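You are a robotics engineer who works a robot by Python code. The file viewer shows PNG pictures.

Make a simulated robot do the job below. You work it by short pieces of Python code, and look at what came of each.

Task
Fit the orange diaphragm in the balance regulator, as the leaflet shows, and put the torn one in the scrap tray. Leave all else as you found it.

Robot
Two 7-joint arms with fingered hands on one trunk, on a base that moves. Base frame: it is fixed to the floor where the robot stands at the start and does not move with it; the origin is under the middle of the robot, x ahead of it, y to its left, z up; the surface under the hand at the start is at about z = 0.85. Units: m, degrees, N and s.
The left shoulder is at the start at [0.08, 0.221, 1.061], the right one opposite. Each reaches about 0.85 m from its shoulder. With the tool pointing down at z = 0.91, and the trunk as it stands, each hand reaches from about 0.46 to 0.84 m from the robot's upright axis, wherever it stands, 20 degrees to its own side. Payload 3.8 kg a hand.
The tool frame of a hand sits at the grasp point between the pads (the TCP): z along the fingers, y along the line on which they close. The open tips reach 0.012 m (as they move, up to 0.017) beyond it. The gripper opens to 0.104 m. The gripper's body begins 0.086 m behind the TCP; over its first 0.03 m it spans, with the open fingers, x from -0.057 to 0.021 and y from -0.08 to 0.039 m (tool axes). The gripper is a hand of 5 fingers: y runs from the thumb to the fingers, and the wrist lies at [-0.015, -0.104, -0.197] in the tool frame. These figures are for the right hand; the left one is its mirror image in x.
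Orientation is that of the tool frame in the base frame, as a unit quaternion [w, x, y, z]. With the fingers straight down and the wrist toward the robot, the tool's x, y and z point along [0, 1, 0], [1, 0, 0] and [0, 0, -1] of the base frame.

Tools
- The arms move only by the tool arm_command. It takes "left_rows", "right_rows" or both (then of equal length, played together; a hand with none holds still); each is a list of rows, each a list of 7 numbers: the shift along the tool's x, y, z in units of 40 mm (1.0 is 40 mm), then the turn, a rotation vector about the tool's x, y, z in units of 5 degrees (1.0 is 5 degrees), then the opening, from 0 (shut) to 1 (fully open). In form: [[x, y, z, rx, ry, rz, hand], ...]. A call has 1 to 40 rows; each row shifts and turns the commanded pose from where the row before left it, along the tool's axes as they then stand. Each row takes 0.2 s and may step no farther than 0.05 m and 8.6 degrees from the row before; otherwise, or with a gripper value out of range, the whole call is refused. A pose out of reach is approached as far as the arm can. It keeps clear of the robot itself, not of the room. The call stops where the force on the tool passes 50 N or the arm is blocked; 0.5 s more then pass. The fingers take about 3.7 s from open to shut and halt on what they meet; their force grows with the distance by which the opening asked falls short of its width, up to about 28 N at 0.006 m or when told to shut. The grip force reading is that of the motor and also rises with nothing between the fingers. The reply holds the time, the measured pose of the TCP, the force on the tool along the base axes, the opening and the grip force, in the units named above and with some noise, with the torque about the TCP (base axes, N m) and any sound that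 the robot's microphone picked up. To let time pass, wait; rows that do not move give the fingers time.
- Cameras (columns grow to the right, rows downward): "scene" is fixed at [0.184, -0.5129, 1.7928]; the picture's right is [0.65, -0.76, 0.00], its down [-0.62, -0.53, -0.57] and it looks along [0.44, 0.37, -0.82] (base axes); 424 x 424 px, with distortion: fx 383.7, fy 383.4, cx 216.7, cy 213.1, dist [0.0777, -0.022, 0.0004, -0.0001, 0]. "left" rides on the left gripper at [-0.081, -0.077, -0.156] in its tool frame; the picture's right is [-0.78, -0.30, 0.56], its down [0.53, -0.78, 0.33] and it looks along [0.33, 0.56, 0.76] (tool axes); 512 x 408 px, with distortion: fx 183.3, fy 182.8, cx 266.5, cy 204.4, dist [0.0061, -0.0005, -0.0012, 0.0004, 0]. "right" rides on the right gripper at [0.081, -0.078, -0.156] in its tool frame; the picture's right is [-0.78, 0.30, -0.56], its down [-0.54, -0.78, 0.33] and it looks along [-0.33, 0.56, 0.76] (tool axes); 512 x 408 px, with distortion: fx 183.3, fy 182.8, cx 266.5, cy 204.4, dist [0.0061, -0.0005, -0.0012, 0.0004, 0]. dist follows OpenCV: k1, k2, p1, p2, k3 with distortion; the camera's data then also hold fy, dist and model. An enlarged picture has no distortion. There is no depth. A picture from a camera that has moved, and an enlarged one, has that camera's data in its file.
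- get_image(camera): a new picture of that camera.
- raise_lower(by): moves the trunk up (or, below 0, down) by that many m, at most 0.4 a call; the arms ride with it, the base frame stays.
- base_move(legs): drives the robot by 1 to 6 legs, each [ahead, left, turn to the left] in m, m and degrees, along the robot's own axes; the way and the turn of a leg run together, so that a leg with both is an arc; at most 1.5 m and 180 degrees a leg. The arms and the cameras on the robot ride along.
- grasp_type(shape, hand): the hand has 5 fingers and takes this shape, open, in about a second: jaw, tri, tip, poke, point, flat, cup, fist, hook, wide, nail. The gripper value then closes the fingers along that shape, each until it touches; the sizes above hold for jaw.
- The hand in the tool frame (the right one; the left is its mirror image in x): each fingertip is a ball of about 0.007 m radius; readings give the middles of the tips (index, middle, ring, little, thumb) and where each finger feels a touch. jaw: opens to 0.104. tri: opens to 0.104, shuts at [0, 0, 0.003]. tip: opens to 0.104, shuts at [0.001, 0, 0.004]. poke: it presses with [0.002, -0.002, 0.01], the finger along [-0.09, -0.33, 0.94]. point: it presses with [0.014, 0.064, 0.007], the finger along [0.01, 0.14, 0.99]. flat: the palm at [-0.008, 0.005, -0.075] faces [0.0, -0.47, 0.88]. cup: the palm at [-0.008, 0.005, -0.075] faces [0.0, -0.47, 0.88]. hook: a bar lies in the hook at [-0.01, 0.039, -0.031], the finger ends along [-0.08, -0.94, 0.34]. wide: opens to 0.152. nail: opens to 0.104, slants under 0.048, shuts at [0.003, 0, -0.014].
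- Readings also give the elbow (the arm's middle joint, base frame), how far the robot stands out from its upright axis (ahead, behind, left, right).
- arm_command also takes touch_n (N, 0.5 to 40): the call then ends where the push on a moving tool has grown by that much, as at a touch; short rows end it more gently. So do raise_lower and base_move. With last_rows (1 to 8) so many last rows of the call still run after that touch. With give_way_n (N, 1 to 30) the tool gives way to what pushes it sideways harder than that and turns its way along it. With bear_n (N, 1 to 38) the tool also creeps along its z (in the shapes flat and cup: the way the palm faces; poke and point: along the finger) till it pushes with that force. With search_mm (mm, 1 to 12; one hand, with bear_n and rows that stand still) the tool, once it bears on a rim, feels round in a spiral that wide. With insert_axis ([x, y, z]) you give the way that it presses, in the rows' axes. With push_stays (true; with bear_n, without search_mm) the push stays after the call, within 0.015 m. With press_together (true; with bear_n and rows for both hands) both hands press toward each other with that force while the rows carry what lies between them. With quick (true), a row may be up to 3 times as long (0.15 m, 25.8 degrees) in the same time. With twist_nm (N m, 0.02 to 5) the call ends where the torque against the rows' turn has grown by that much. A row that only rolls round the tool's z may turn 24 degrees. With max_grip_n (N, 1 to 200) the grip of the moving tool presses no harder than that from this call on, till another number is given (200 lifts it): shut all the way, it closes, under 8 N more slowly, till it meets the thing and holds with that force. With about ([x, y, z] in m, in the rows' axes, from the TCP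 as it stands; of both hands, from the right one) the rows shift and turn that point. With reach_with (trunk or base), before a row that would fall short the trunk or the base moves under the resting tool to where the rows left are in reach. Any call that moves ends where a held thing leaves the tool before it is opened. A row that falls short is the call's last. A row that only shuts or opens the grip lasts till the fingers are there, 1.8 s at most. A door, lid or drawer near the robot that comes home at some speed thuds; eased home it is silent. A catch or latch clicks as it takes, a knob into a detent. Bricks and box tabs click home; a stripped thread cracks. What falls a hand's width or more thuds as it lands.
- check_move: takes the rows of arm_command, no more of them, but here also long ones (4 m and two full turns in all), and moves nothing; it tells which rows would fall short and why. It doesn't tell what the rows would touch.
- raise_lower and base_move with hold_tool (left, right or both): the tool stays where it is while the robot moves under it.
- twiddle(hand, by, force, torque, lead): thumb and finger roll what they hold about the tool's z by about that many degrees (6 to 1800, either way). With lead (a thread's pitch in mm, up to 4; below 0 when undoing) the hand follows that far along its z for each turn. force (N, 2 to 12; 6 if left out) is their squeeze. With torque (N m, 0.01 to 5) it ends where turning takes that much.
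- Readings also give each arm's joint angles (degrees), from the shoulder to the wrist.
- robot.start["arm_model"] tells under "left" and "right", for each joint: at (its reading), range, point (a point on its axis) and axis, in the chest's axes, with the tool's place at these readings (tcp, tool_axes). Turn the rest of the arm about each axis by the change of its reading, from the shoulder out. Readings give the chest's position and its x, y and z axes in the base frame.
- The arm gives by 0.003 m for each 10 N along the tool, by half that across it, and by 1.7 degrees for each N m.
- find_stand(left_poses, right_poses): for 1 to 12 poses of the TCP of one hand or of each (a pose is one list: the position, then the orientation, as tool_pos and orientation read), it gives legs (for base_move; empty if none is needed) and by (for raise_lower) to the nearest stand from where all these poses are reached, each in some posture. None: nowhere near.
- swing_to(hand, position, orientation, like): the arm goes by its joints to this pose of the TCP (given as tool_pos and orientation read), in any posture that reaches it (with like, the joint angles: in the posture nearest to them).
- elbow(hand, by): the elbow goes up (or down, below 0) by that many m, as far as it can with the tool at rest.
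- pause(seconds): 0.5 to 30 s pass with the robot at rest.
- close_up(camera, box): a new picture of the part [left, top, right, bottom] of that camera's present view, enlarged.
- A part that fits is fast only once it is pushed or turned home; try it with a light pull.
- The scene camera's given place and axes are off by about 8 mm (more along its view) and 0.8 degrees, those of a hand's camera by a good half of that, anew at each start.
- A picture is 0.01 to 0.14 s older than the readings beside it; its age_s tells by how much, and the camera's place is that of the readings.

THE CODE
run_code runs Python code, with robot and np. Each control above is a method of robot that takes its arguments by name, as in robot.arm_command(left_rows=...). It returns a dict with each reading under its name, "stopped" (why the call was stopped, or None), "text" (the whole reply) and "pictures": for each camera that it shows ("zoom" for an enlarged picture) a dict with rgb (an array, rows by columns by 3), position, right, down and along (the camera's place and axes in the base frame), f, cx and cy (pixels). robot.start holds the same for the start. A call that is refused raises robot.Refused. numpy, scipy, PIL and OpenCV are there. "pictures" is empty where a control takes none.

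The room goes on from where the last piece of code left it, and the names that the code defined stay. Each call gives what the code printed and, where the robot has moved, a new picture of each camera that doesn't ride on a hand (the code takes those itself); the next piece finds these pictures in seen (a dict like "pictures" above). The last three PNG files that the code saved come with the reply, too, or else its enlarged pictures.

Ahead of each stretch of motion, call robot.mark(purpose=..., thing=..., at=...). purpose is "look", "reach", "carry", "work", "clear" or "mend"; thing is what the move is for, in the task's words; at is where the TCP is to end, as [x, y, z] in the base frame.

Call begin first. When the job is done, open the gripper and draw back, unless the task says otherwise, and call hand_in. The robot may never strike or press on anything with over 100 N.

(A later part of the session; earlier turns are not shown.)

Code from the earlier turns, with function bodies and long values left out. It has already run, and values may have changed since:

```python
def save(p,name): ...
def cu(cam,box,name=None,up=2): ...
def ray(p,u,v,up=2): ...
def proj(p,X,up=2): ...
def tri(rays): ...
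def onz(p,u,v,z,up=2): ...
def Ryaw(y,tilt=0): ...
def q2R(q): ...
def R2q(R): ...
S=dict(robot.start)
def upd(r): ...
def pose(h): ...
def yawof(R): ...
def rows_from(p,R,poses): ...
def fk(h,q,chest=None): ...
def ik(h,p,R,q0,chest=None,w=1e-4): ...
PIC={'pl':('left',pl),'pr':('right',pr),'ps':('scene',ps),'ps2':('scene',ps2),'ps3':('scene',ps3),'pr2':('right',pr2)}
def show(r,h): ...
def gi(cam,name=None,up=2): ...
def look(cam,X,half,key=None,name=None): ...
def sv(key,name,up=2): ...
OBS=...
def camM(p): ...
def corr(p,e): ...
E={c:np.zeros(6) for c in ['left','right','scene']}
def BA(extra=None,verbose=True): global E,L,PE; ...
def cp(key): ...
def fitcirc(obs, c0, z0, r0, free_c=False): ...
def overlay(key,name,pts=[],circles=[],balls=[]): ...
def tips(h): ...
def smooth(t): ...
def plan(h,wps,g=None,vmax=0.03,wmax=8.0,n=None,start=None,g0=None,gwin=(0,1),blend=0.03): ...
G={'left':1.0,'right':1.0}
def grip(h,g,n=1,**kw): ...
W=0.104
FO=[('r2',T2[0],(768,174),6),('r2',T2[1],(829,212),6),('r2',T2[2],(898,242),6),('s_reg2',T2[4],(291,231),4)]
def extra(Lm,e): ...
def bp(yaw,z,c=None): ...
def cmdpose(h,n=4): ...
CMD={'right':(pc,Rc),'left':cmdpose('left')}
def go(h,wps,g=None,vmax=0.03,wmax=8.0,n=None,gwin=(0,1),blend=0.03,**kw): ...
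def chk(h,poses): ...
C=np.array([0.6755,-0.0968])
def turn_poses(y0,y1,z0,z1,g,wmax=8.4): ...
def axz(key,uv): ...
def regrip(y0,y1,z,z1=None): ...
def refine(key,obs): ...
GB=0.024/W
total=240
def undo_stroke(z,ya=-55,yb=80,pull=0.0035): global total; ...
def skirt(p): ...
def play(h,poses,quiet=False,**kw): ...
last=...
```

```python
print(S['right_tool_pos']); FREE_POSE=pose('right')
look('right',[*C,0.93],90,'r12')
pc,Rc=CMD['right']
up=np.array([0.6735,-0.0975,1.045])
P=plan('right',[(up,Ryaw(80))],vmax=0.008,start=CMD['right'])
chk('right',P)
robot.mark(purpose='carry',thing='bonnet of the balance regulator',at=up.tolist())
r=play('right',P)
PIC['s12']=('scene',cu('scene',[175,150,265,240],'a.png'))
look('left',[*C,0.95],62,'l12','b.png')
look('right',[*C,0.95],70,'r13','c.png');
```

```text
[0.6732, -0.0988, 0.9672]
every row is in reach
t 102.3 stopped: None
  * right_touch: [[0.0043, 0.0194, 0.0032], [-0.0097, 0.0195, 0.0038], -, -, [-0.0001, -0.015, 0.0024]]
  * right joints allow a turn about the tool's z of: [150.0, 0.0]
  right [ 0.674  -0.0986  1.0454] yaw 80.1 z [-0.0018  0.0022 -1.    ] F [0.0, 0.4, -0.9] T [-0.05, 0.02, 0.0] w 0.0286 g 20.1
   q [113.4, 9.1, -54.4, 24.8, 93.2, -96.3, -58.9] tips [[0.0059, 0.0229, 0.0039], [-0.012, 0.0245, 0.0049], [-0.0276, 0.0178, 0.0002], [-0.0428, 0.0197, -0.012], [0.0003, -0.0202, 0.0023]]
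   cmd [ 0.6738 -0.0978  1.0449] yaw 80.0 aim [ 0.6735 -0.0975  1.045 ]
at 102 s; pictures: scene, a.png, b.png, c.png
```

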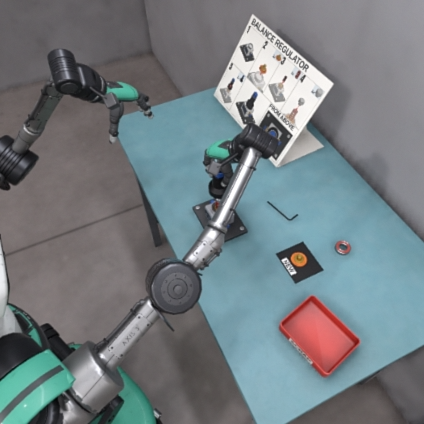

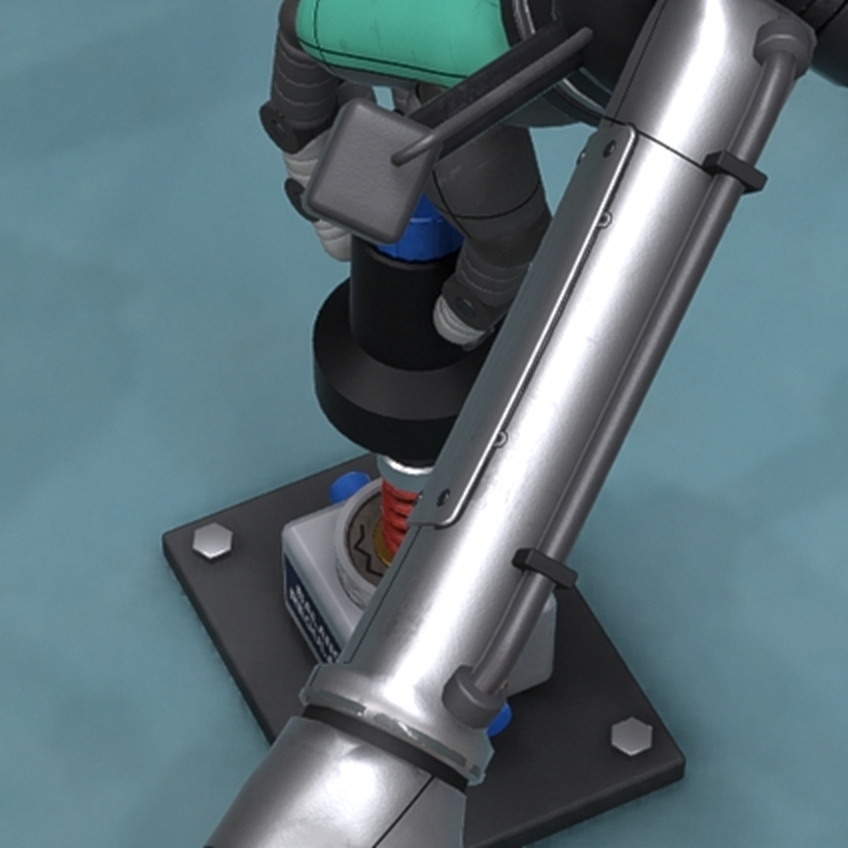

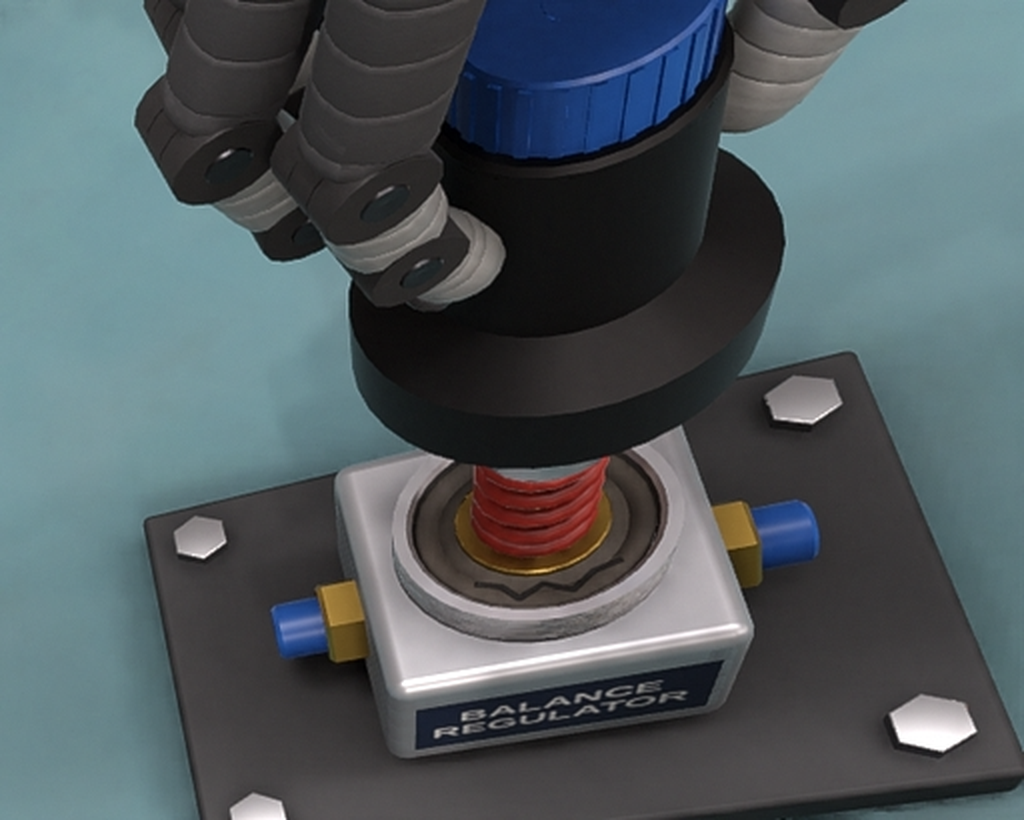

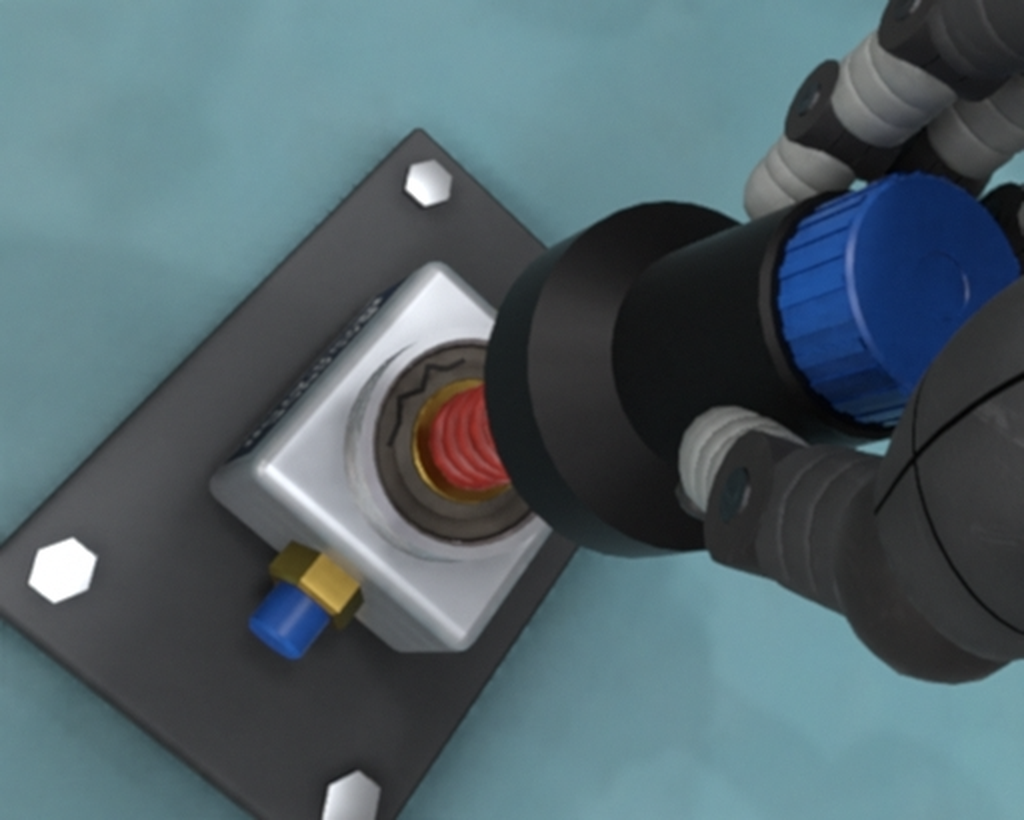

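```python
o,d=ray(cp('s12'),408,473); dh=d[:2]/np.linalg.norm(d[:2]); t=((C-dh*0.011)-o[:2])@d[:2]/(d[:2]@d[:2]); btop=o+t*d; print('button top edge',btop)
assert btop[2]<0.98
def play2(PL,PR,**kw):
    n=max(len(PL),len(PR)); PL=PL+[PL[-1]]*(n-len(PL)); PR=PR+[PR[-1]]*(n-len(PR))
    r=upd(robot.arm_command(left_rows=rows_from(*CMD['left'],PL),right_rows=rows_from(*CMD['right'],PR),**kw))
    G['left']=PL[-1][2];G['right']=PR[-1][2]
    for h in CMD: CMD[h]=cmdpose(h)
    show(r,'both'); print('cmd',CMD['left'][0],CMD['right'][0]); return r
CMD['left']=cmdpose('left')
PARK=np.array([0.565,-0.28]); YP=15
PR=plan('right',[bp(68,1.045,C+(PARK-C)*0.4),bp(30,0.99,PARK),bp(YP,0.918,PARK)],vmax=0.025,wmax=6,start=CMD['right'],blend=0.05)
YL=-28
PL=plan('left',[(np.array([*C,1.01]),Ryaw(YL))],g=0.048/W,vmax=0.028,start=CMD['left'])
PL=[(*CMD['left'],1.0)]*7+PL
print(len(PR),len(PL))
n=max(len(PL),len(PR))
t=robot.check_move(left_rows=rows_from(*CMD['left'],PL+[PL[-1]]*(n-len(PL))),right_rows=rows_from(*CMD['right'],PR+[PR[-1]]*(n-len(PR))))['text'];print(t)
```

```text
button top edge [ 0.6651 -0.1016  0.9641]
15 19
every row is in reach
left fingertips at the last pose, as now bent (base frame): [[0.724, -0.129, 1.007], [0.733, -0.115, 1.006], [0.742, -0.1, 1.01], [0.746, -0.085, 1.029], [0.623, -0.069, 1.008]]
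right fingertips at the last pose, as now bent (base frame): [[0.584, -0.266, 0.914], [0.589, -0.283, 0.914], [0.588, -0.3, 0.918], [0.594, -0.314, 0.93], [0.544, -0.283, 0.916]]
at 102 s; pictures: scene
```

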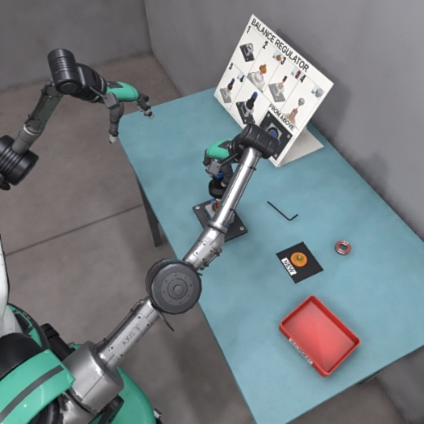

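```python
robot.mark(purpose='carry',thing='bonnet of the balance regulator',at=bp(YP,0.9035,PARK)[0].tolist())
r=play2(PL,PR)
assert not r['stopped']
r=go('right',[bp(YP,0.899,PARK)],vmax=0.003,touch_n=2.5)
PIC['s13']=('scene',cu('scene',[180,168,260,248],'a.png'))
look('left',[*C,0.91],85,'l13','b.png')
look('right',[*PARK,0.89],70,'r14','c.png');
```

```text
t 106.6 stopped: None
  * right_touch: [[0.0039, 0.0193, 0.0048], [-0.009, 0.0204, 0.0045], -, -, [-0.0007, -0.0155, 0.002]]
  * left joints allow a turn about the tool's z of: [30.0, -50.0]
  * right joints allow a turn about the tool's z of: [170.0, -170.0]
  left [ 0.6762 -0.0971  1.0112] yaw -28.0 z [ 0.  0. -1.] F [-0.7, -0.2, -0.2] T [-0.01, -0.02, -0.01] w 0.0482 g 0.1
   q [106.4, -3.4, -61.2, 48.6, 59.2, -78.0, 19.8] tips [[-0.0066, 0.0311, 0.004], [0.0109, 0.0313, 0.0039], [0.0262, 0.0317, -0.0006], [0.042, 0.0344, -0.0114], [-0.0003, -0.0325, 0.0037]]
  right [ 0.5637 -0.2784  0.9193] yaw 15.1 z [ 0.0012  0.0016 -1.    ] F [0.2, -0.3, -1.0] T [0.03, 0.02, -0.03] w 0.0281 g 20.3
   q [83.1, 71.1, -57.2, 110.7, 74.3, -70.2, 23.1] tips [[0.0059, 0.0229, 0.0039], [-0.012, 0.0245, 0.0049], [-0.0276, 0.0178, 0.0002], [-0.0428, 0.0197, -0.012], [0.0003, -0.0202, 0.0023]]
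cmd [ 0.6756 -0.0963  1.0102] [ 0.5633 -0.2777  0.9181]
t 108.8 stopped: stopped in row 9 (right hand): the force on the tool changed by as much as was asked; the commanded pose now lies on the row's line, as far along as the tool got
  * right_touch: [[0.0037, 0.0187, 0.003], [-0.0091, 0.0203, 0.0047], -, -, [-0.001, -0.0156, 0.0019]]
  * right joints allow a turn about the tool's z of: [170.0, -170.0]
  * stopped in row 9 (right hand): the force on the tool changed by as much as was asked; the commanded pose now lies on the row's line, as far along as the tool got
  right [ 0.5623 -0.2783  0.9031] yaw 15.1 z [ 0.0012  0.0016 -1.    ] F [0.1, 0.0, 0.0] T [0.03, 0.0, -0.01] w 0.0281 g 19.6
   q [81.2, 71.6, -57.7, 111.0, 73.1, -68.0, 23.3] tips [[0.0059, 0.0229, 0.0039], [-0.012, 0.0245, 0.0049], [-0.0276, 0.0178, 0.0002], [-0.0428, 0.0197, -0.012], [0.0003, -0.0202, 0.0023]]
   cmd [ 0.5633 -0.2777  0.9029] yaw 15.0 aim [ 0.5634 -0.2777  0.899 ]
at 109 s; pictures: scene, a.png, b.png, c.png
```

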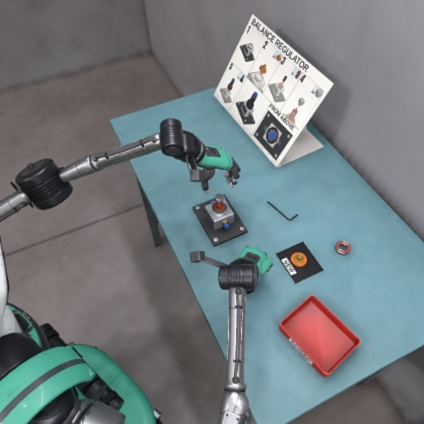

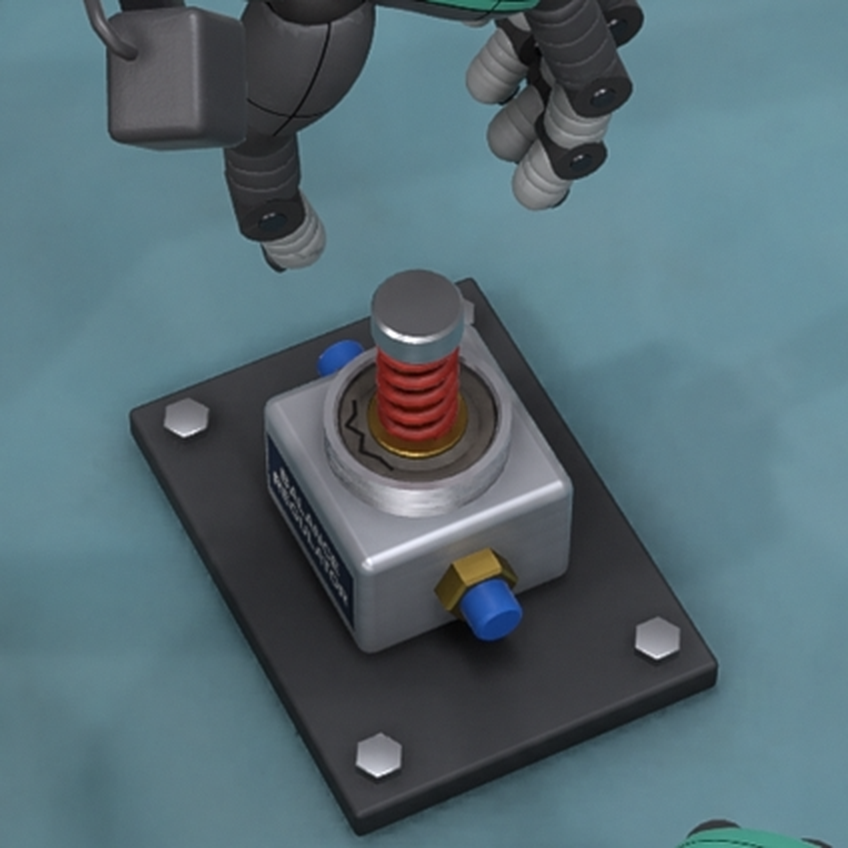

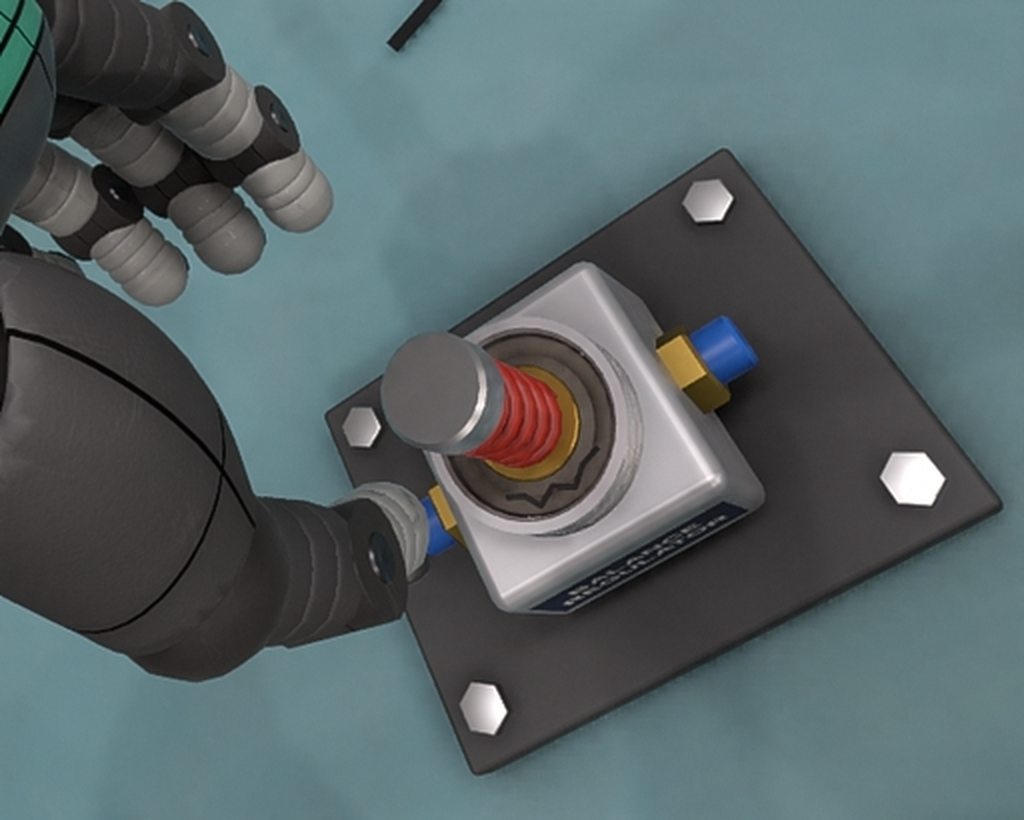

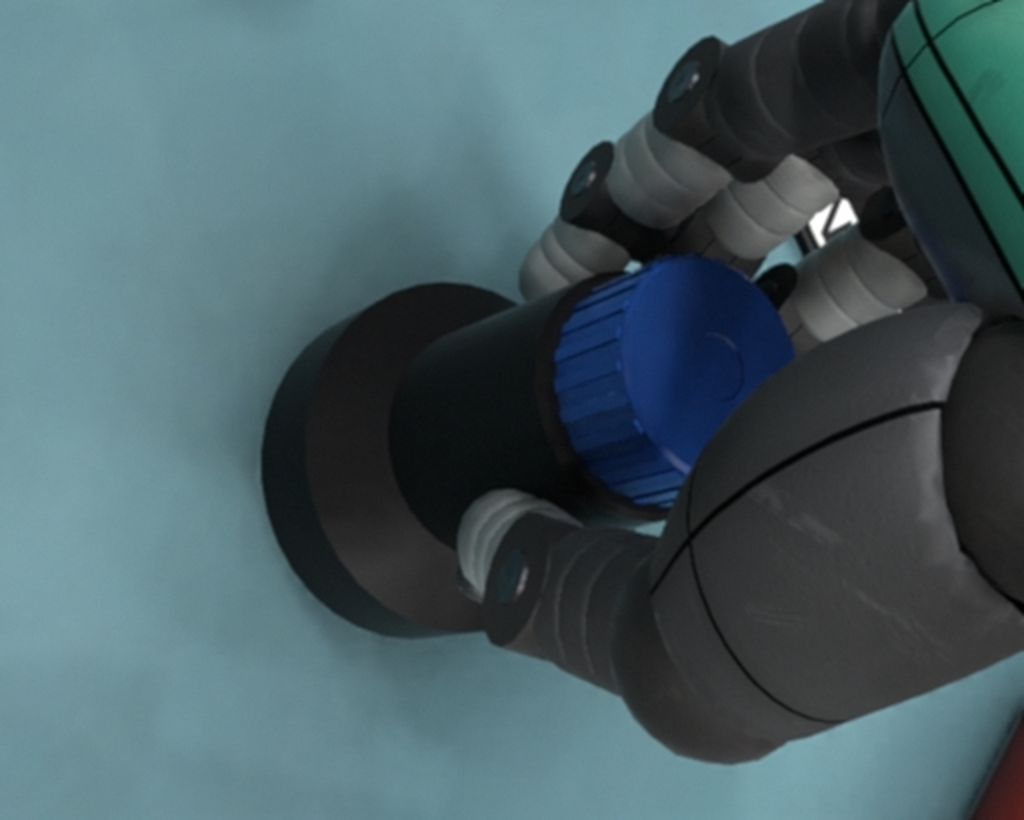

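```python
PARK_POSE=pose('right'); PARK_CMD=CMD['right']
OBS['l13']=dict(A=(361,426.5),B=(708,200.5),C=(913.5,478.5),D=(484,708))
OBS['r13']=dict(D=(428.5,183),C=(63.5,570))
TL=tips('left')
FO+=[('l13',TL[0],(299,198),7),('l13',TL[1],(231,240),7),('l13',TL[2],(155,272),7),('s13',TL[4],(297,240),5),('s13',TL[0],(539,183),5),('s13',TL[1],(513,136),5),('s13',TL[2],(492,78),5)]
BA(extra,False); print(L['knob'],L['stem'],L['n1'],PE['l13'],E)
PE['s13']=np.zeros(6)
Ck=L['knob'][:2]
print('button top',fitcirc([(cp('s13'),[(417,269),(372,305),(462,305),(417,342)]),(cp('l13'),[(381,395),(432,333),(484,390),(432,448)])],Ck,0.965,0.011,True))
print('button bottom',fitcirc([(cp('s13'),[(417,364),(385,353),(450,352)]),(cp('l13'),[(504,395),(485,438),(490,357)])],Ck,0.955,0.011))
print('neck inner top',fitcirc([(cp('s13'),[(338,418),(498,418),(418,483)]),(cp('l13'),[(616,425),(530,328),(530,521)])],Ck,0.92,0.02,True))
print('neck outer top',fitcirc([(cp('s13'),[(324,418),(511,418)]),(cp('l13'),[(530,313),(530,536),(629,425)])],Ck,0.92,0.02))
print('brass',fitcirc([(cp('s13'),[(369,416),(467,416),(418,455)]),(cp('l13'),[(576,420),(525,365),(528,481)])],Ck,0.92,0.013,True))
print('spring bottom',fitcirc([(cp('s13'),[(418,440),(380,415),(457,415)]),(cp('l13'),[(562,420),(520,467)])],Ck,0.925,0.011))
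St=L['stem'][:2]
print('new brass',fitcirc([(cp('ps'),[(193,436),(291,436),(242,479)]),(cp('pr2'),[(329,428),(385,483),(375,380)]),(cp('r1_card'),[(450,362),(495,292),(487,433)])],St,0.86,0.013,True))
print('new rim',fitcirc([(cp('ps'),[(161,441),(320,445),(245,514),(236,373)]),(cp('pr2'),[(290,425),(459,448),(385,522),(362,352)]),(cp('r1_card'),[(408,365),(490,251),(485,474)])],St,0.855,0.02,True))
print('new stem top',fitcirc([(cp('ps'),[(226,412),(277,412),(251,435)]),(cp('pr2'),[(380,410),(433,412),(408,437)]),(cp('r1_card'),[(515,372),(563,374),(537,410)])],St,0.87,0.006,True))
overlay('l13','a.png',pts=[L[n] for n in 'ABCD'],balls=[(t,0.007) for t in TL])
overlay('s13','b.png',pts=[L[n] for n in 'ABCD'],balls=[(t,0.007) for t in TL])
```

```text
cost 68.14858292307355
[ 0.676  -0.0964  0.9892] [ 0.7151 -0.3478  0.8733] [ 0.6982 -0.3192  0.8518] [-0.0001 -0.0001  0.0002  0.001  -0.0012 -0.0004] {'left': array([-0.0045, -0.0021, -0.0017,  0.0031, -0.0033, -0.0053]), 'right': array([-0.003 , -0.0036, -0.0077, -0.0018,  0.0026, -0.0053]), 'scene': array([-0.0048, -0.0086,  0.004 , -0.0004, -0.0005,  0.0057])}
button top (array([ 0.9647,  0.0116,  0.6758, -0.0966]), np.float64(0.0003))
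button bottom (array([0.9547, 0.0117]), np.float64(0.0006))
neck inner top (array([ 0.9169,  0.0217,  0.6755, -0.0971]), np.float64(0.0005))
neck outer top (array([0.9187, 0.0254]), np.float64(0.0004))
brass (array([ 0.9159,  0.0133,  0.6765, -0.0964]), np.float64(0.0003))
spring bottom (array([0.9191, 0.0104]), np.float64(0.0003))
new brass (array([ 0.8578,  0.0132,  0.7152, -0.3481]), np.float64(0.0002))
new rim (array([ 0.8539,  0.0216,  0.7153, -0.3482]), np.float64(0.0005))
new stem top (array([ 0.8719,  0.0068,  0.7152, -0.3483]), np.float64(0.0004))
at 109 s; pictures: a.png, b.png
```

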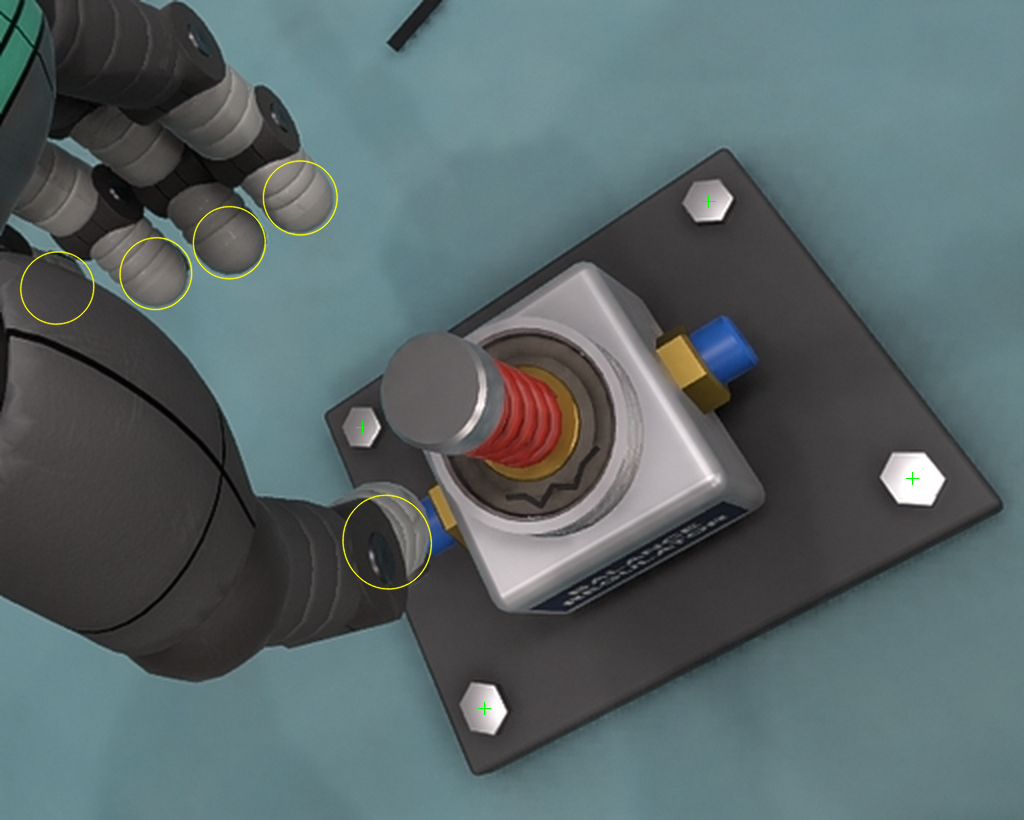

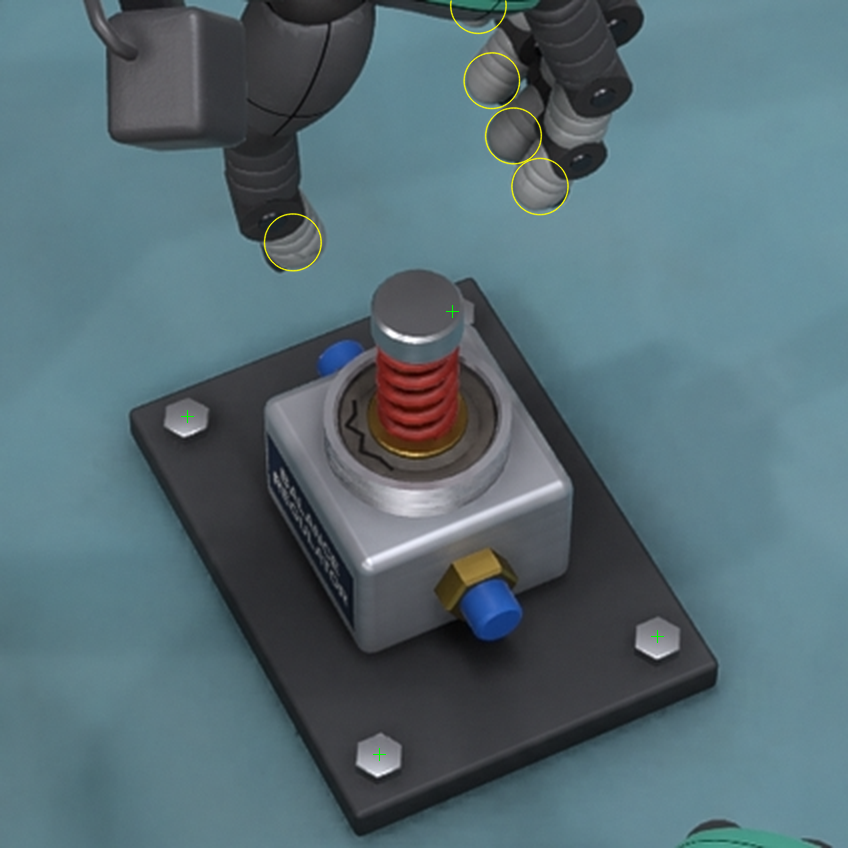

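```python
C=np.array([0.6758,-0.0966])
OFFL=np.array([0.0022,0.0005,0])
def lp(z,c=None,yaw=None):
    R=Ryaw(YL if yaw is None else yaw); c=C if c is None else c
    return (np.array([c[0],c[1],z])-R@OFFL,R)
robot.mark(purpose='clear',thing='bonnet of the balance regulator',at=bp(YP,0.97,PARK)[0].tolist())
r=grip('right',0.048/W)
robot.mark(purpose='reach',thing='spring with its button',at=lp(0.945)[0].tolist())
PL=plan('left',[lp(0.985),lp(0.945)],g=0.038/W,vmax=0.011,start=CMD['left'])
PR=plan('right',[bp(YP,0.97,PARK)],vmax=0.012,start=CMD['right'])
r=play2(PL,PR)
PIC['s14']=('scene',cu('scene',[180,168,260,248],'a.png'))
look('left',[*C,0.93],85,'l14')
overlay('l14','b.png',pts=[L[n] for n in 'ABCD'],balls=[(t,0.007) for t in tips('left')])
p,R=pose('left'); print(R.T@(np.r_[C,p[2]]-p))
```

```text
t 110.2 stopped: None
  * left_mean force: [0.05, -0.04, 0.35]
  * right_mean force: [-0.06, -0.16, 0.29]
  * right joints allow a turn about the tool's z of: [170.0, -170.0]
  right [ 0.5638 -0.2781  0.9021] yaw 15.1 z [ 0.0012  0.0016 -1.    ] F [0.5, 0.7, 0.1] T [0.02, -0.03, -0.01] w 0.0479 g 0.2
   q [81.1, 71.5, -57.8, 111.0, 73.0, -67.9, 23.4] tips [[0.0063, 0.0313, 0.0041], [-0.0103, 0.031, 0.0047], [-0.0277, 0.0319, 0.0003], [-0.0431, 0.0339, -0.0119], [0.0002, -0.0324, 0.0032]]
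t 112.8 stopped: None
  * left joints allow a turn about the tool's z of: [40.0, -50.0]
  * right joints allow a turn about the tool's z of: [160.0, -110.0]
  left [ 0.6741 -0.0998  0.9446] yaw -28.0 z [ 0.  0. -1.] F [0.4, -0.3, 0.4] T [0.05, 0.01, 0.0] w 0.0383 g 0.1
   q [100.7, 0.3, -67.3, 55.4, 58.8, -72.5, 24.3] tips [[-0.0066, 0.0267, 0.0031], [0.0121, 0.0265, 0.0031], [0.0269, 0.0275, 0.0], [0.0421, 0.0293, -0.0121], [0.0005, -0.0269, 0.0029]]
  right [ 0.5615 -0.2789  0.9704] yaw 15.1 z [ 0.0012  0.0016 -1.    ] F [0.0, 0.0, 0.1] T [-0.03, -0.04, 0.06] w 0.0479 g 0.0
   q [87.7, 68.4, -53.4, 108.1, 77.1, -77.8, 21.7] tips [[0.0063, 0.0313, 0.0041], [-0.0103, 0.031, 0.0047], [-0.0277, 0.0319, 0.0003], [-0.0431, 0.0339, -0.0119], [0.0002, -0.0324, 0.0032]]
cmd [ 0.6738 -0.0984  0.9445] [ 0.5633 -0.2779  0.9702]
[ 0.0036 -0.      0.    ]
at 113 s; pictures: scene, a.png, b.png
```

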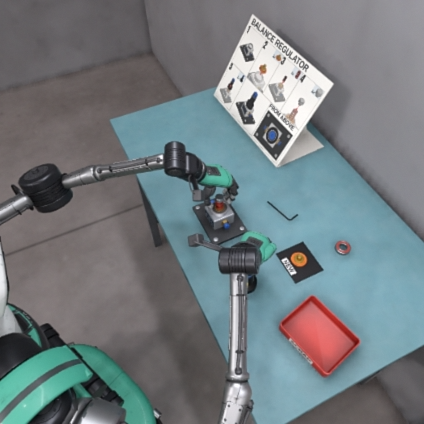

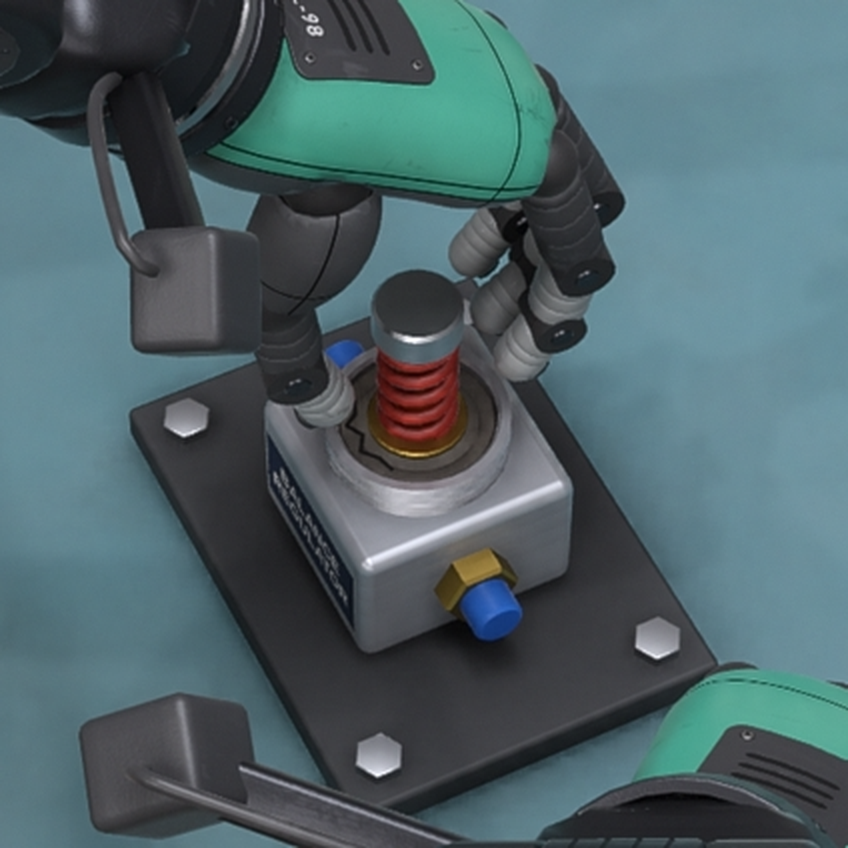

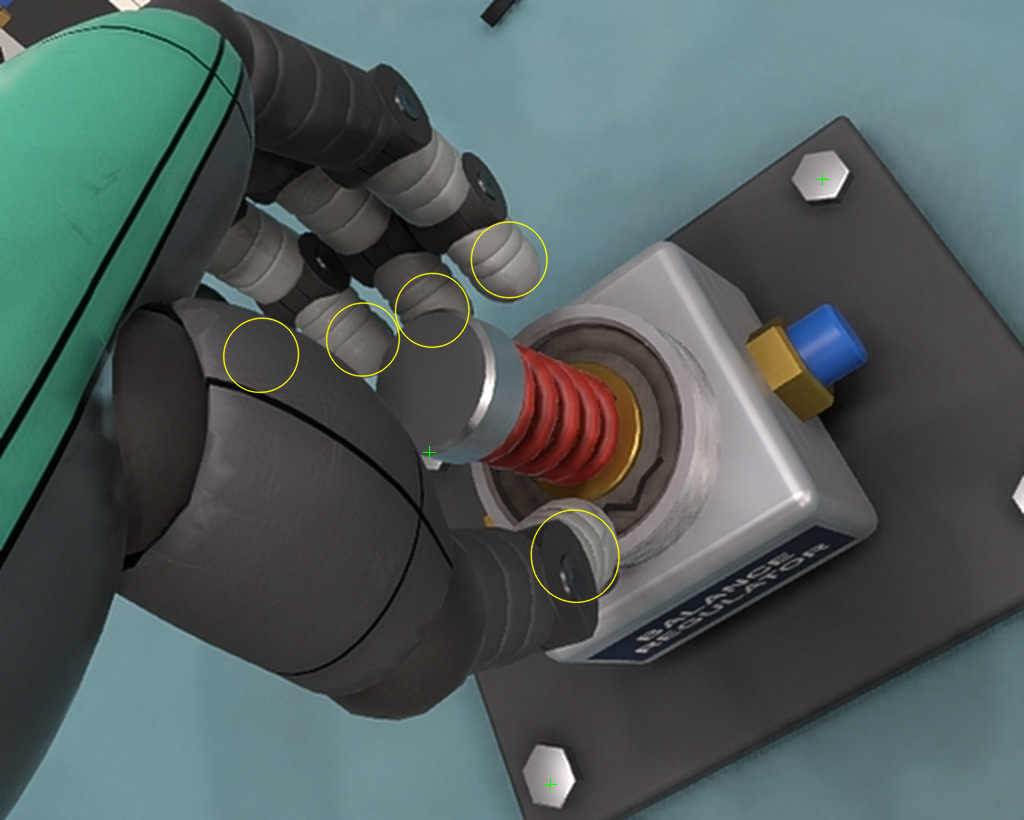

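```python
r=grip('left',0.0,n=2,max_grip_n=7)
PIC['s15']=('scene',cu('scene',[180,168,260,248],'a.png'))
PIC['l15']=('left',cu('left',[200,200,330,304],'b.png'))
```

```text
t 114.7 stopped: None
  * left_mean force: [0.54, -0.19, 0.32]
  * left_touch: [[-0.0026, 0.0089, 0.0038], [0.0091, 0.0078, 0.0056], -, -, [0.0001, -0.0121, 0.0026]]
  * right_mean force: [-0.1, -0.05, 0.13]
  * left joints allow a turn about the tool's z of: [40.0, -50.0]
  left [ 0.6741 -0.0994  0.9451] yaw -28.0 z [ 0.  0. -1.] F [1.9, -0.9, 1.0] T [-0.03, -0.03, -0.01] w 0.0135 g 5.1
   q [100.7, 0.4, -67.2, 55.6, 58.8, -72.6, 24.3] tips [[-0.0064, 0.0138, 0.0042], [0.0119, 0.0121, 0.0048], [0.0274, 0.006, 0.0006], [0.0429, 0.0086, -0.0112], [-0.0007, -0.0181, 0.0032]]
at 115 s; pictures: scene, a.png, b.png
```

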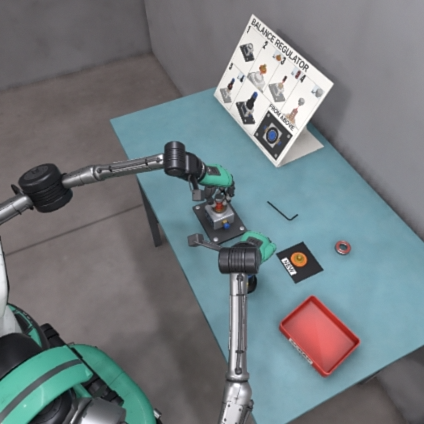

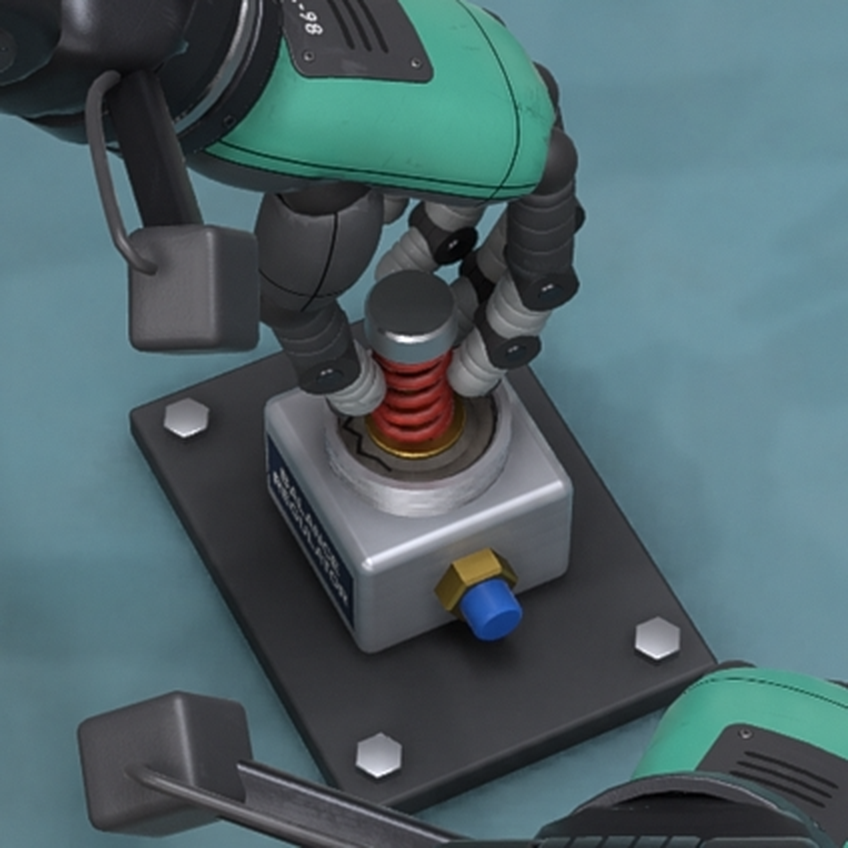

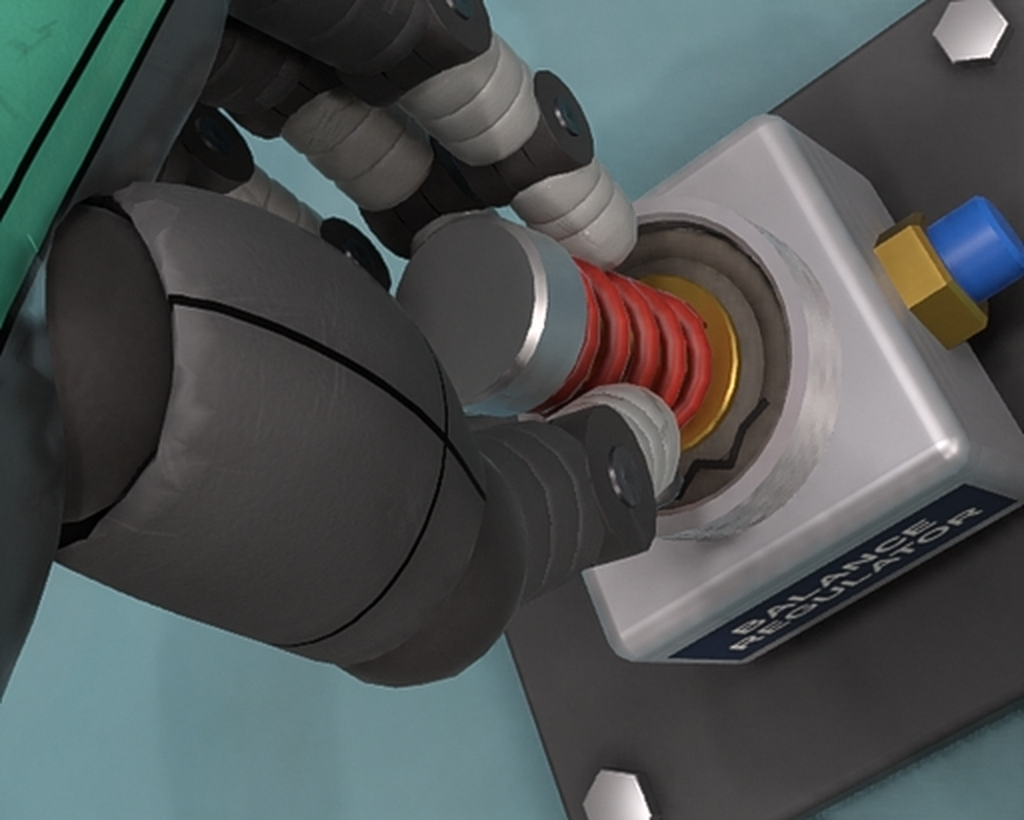

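```python
CMD['left']=cmdpose('left'); SPR_CMD=CMD['left']; print(SPR_CMD[0])
OFFL=np.array([0.0026,-0.0008,0])
robot.mark(purpose='carry',thing='spring with its button',at=lp(0.98)[0].tolist())
r=go('left',[lp(0.948),lp(0.98)],vmax=0.006)
PIC['s16']=('scene',cu('scene',[180,160,260,240],'a.png'))
PIC['l16']=('left',cu('left',[200,200,330,304],'b.png'))
look('right',[*C,0.95],60,'r16','c.png');
```

```text
[ 0.674  -0.0983  0.9452]
t 116.6 stopped: None
  * left_touch: [[-0.0025, 0.0074, 0.0037], [0.0086, 0.0079, 0.0034], -, -, [0.0025, -0.0119, 0.0029]]
  * left joints allow a turn about the tool's z of: [40.0, -50.0]
  left [ 0.6771 -0.0994  0.9806] yaw -28.0 z [ 0.  0. -1.] F [0.5, -0.2, 0.0] T [-0.02, 0.0, 0.01] w 0.0132 g 7.3
   q [104.2, -1.6, -65.0, 51.6, 60.2, -75.0, 22.1] tips [[-0.0061, 0.012, 0.0042], [0.0119, 0.0121, 0.0048], [0.0274, 0.006, 0.0006], [0.0429, 0.0086, -0.0112], [-0.0007, -0.0181, 0.0032]]
   cmd [ 0.6755 -0.0994  0.9801] yaw -28.0 aim [ 0.6753 -0.0993  0.98  ]
at 117 s; pictures: scene, a.png, b.png, c.png
```

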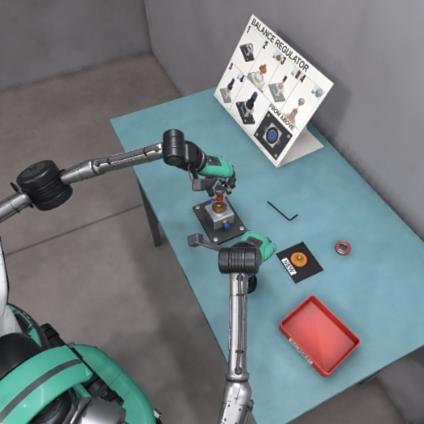

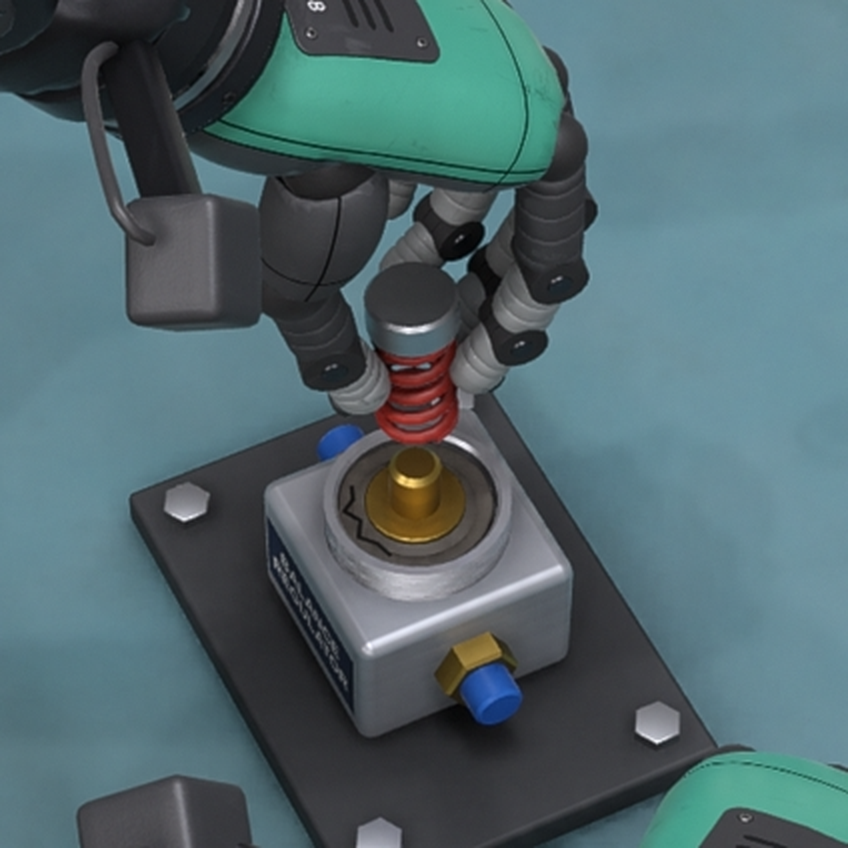

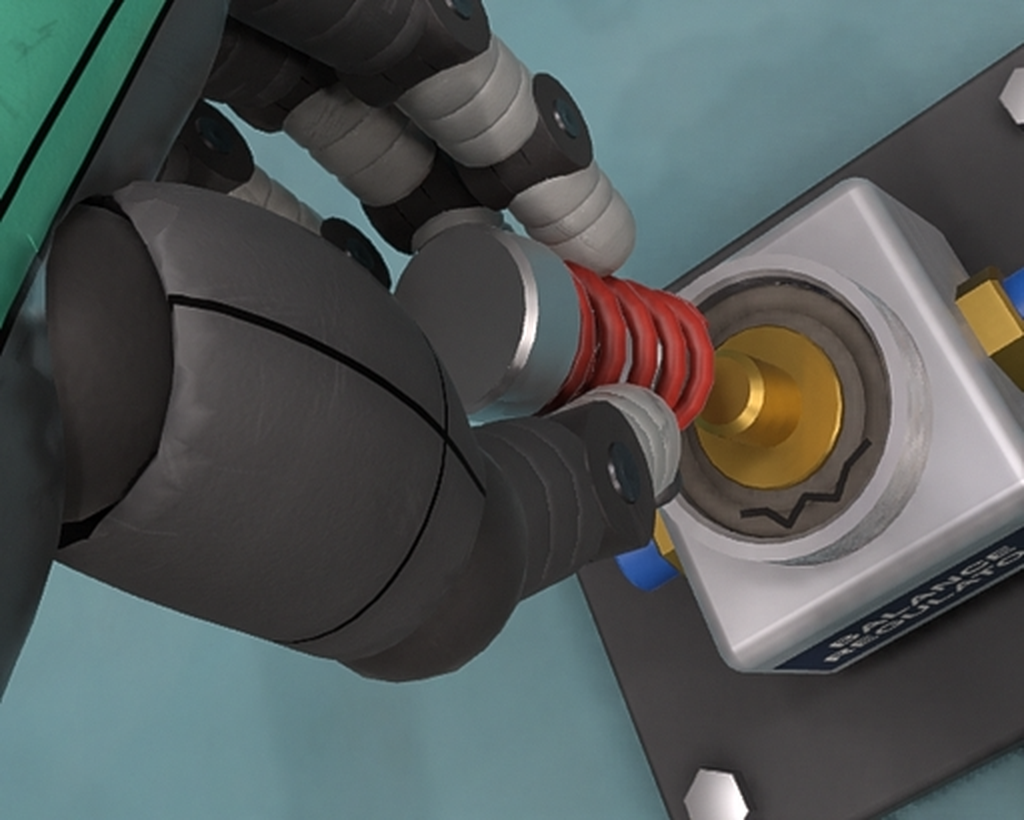

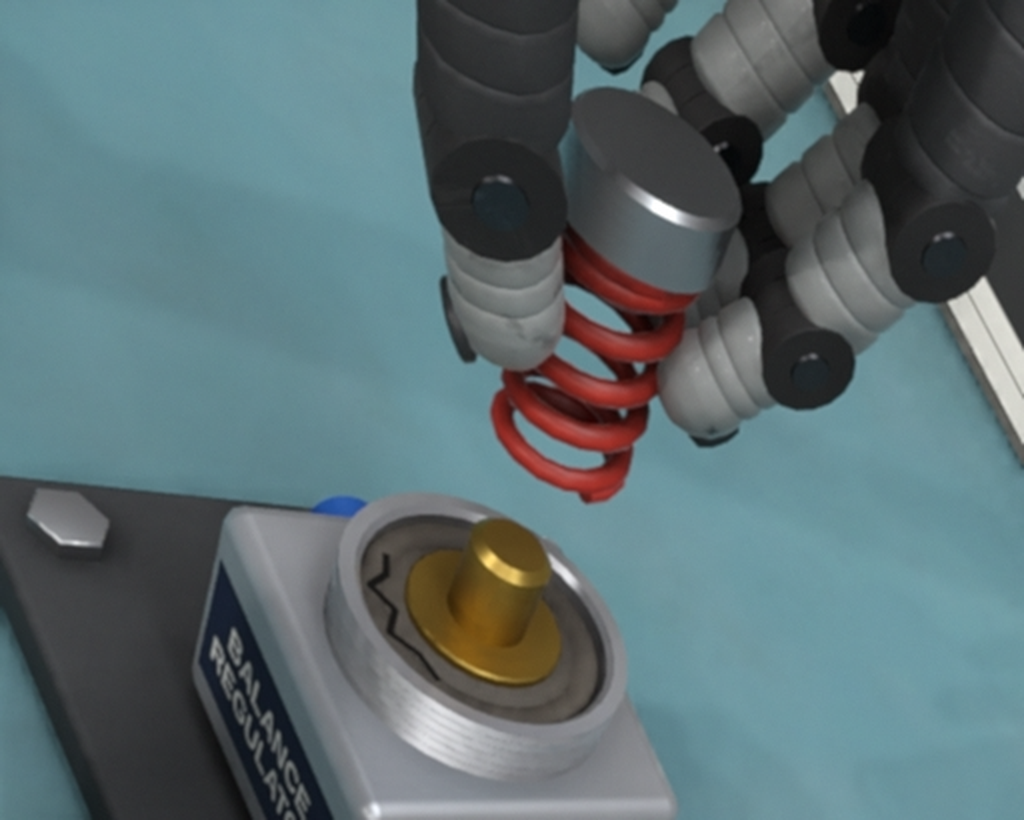

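```python
PE['s16']=np.zeros(6); PE['l16']=np.zeros(6); PE['r16']=np.zeros(6)
print('stem top',tri([ray(cp('s16'),414,463),ray(cp('r16'),508,546)]), proj(cp('r16'),L['D']))
print('neck inner',fitcirc([(cp('s16'),[(338,503),(498,503),(418,568)]),(cp('l16'),[(890,405),(775,269),(775,540)]),(cp('r16'),[(361,565),(611,672),(545,723),(420,516)])],C,0.92,0.02,True))
print('brass',fitcirc([(cp('s16'),[(366,502),(465,502),(415,542)]),(cp('l16'),[(841,405),(770,325),(770,489)]),(cp('r16'),[(409,585),(560,640),(515,681)])],C,0.92,0.013,True))
HOLD=np.array([0.675,0.135])
PL=plan('left',[lp(1.0,HOLD)],vmax=0.02,start=CMD['left'])
OFFD=np.array([-0.0022,0.0003,0]); YD=15
def dp(c,z,yaw=None):
    R=Ryaw(YD if yaw is None else yaw); return (np.array([c[0],c[1],z])-R@OFFD,R)
OLD=np.array([0.6752,-0.0961]); TRAY=np.array([0.570,-0.498]); NEW=L['stem'][:2].copy()
print([onz(cp('ps3'),*uv,0.88) for uv in [(365,92),(762,475),(487,755),(90,335)]])
PR=[(*CMD['right'],G['right'])]*5+plan('right',[dp(OLD,0.965)],g=0.021/W,vmax=0.025,start=CMD['right'])
print(len(PL),len(PR))
chk('left',PL); chk('right',PR+[(*dp(OLD,0.93),0),(*dp(OLD,0.98),0),(*dp(TRAY,0.95,-5),0),(*dp(TRAY,0.875,-5),0),(*dp(TRAY,0.92,-5),0),(*dp(NEW,0.92),0),(*dp(NEW,0.87),0)])
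```

```text
stem top (array([ 0.6773, -0.0944,  0.9289]), [0.0002, 0.0002]) [ 68.5873 512.3164]
neck inner (array([ 0.9149,  0.0216,  0.6769, -0.097 ]), np.float64(0.0013))
brass (array([ 0.9148,  0.0132,  0.6765, -0.0962]), np.float64(0.0009))
[array([ 0.637 , -0.4338,  0.88  ]), array([ 0.6116, -0.5773,  0.88  ]), array([ 0.4995, -0.5575,  0.88  ]), array([ 0.5248, -0.4136,  0.88  ])]
14 16
every row is in reach
every row is in reach
at 117 s; pictures: scene
```

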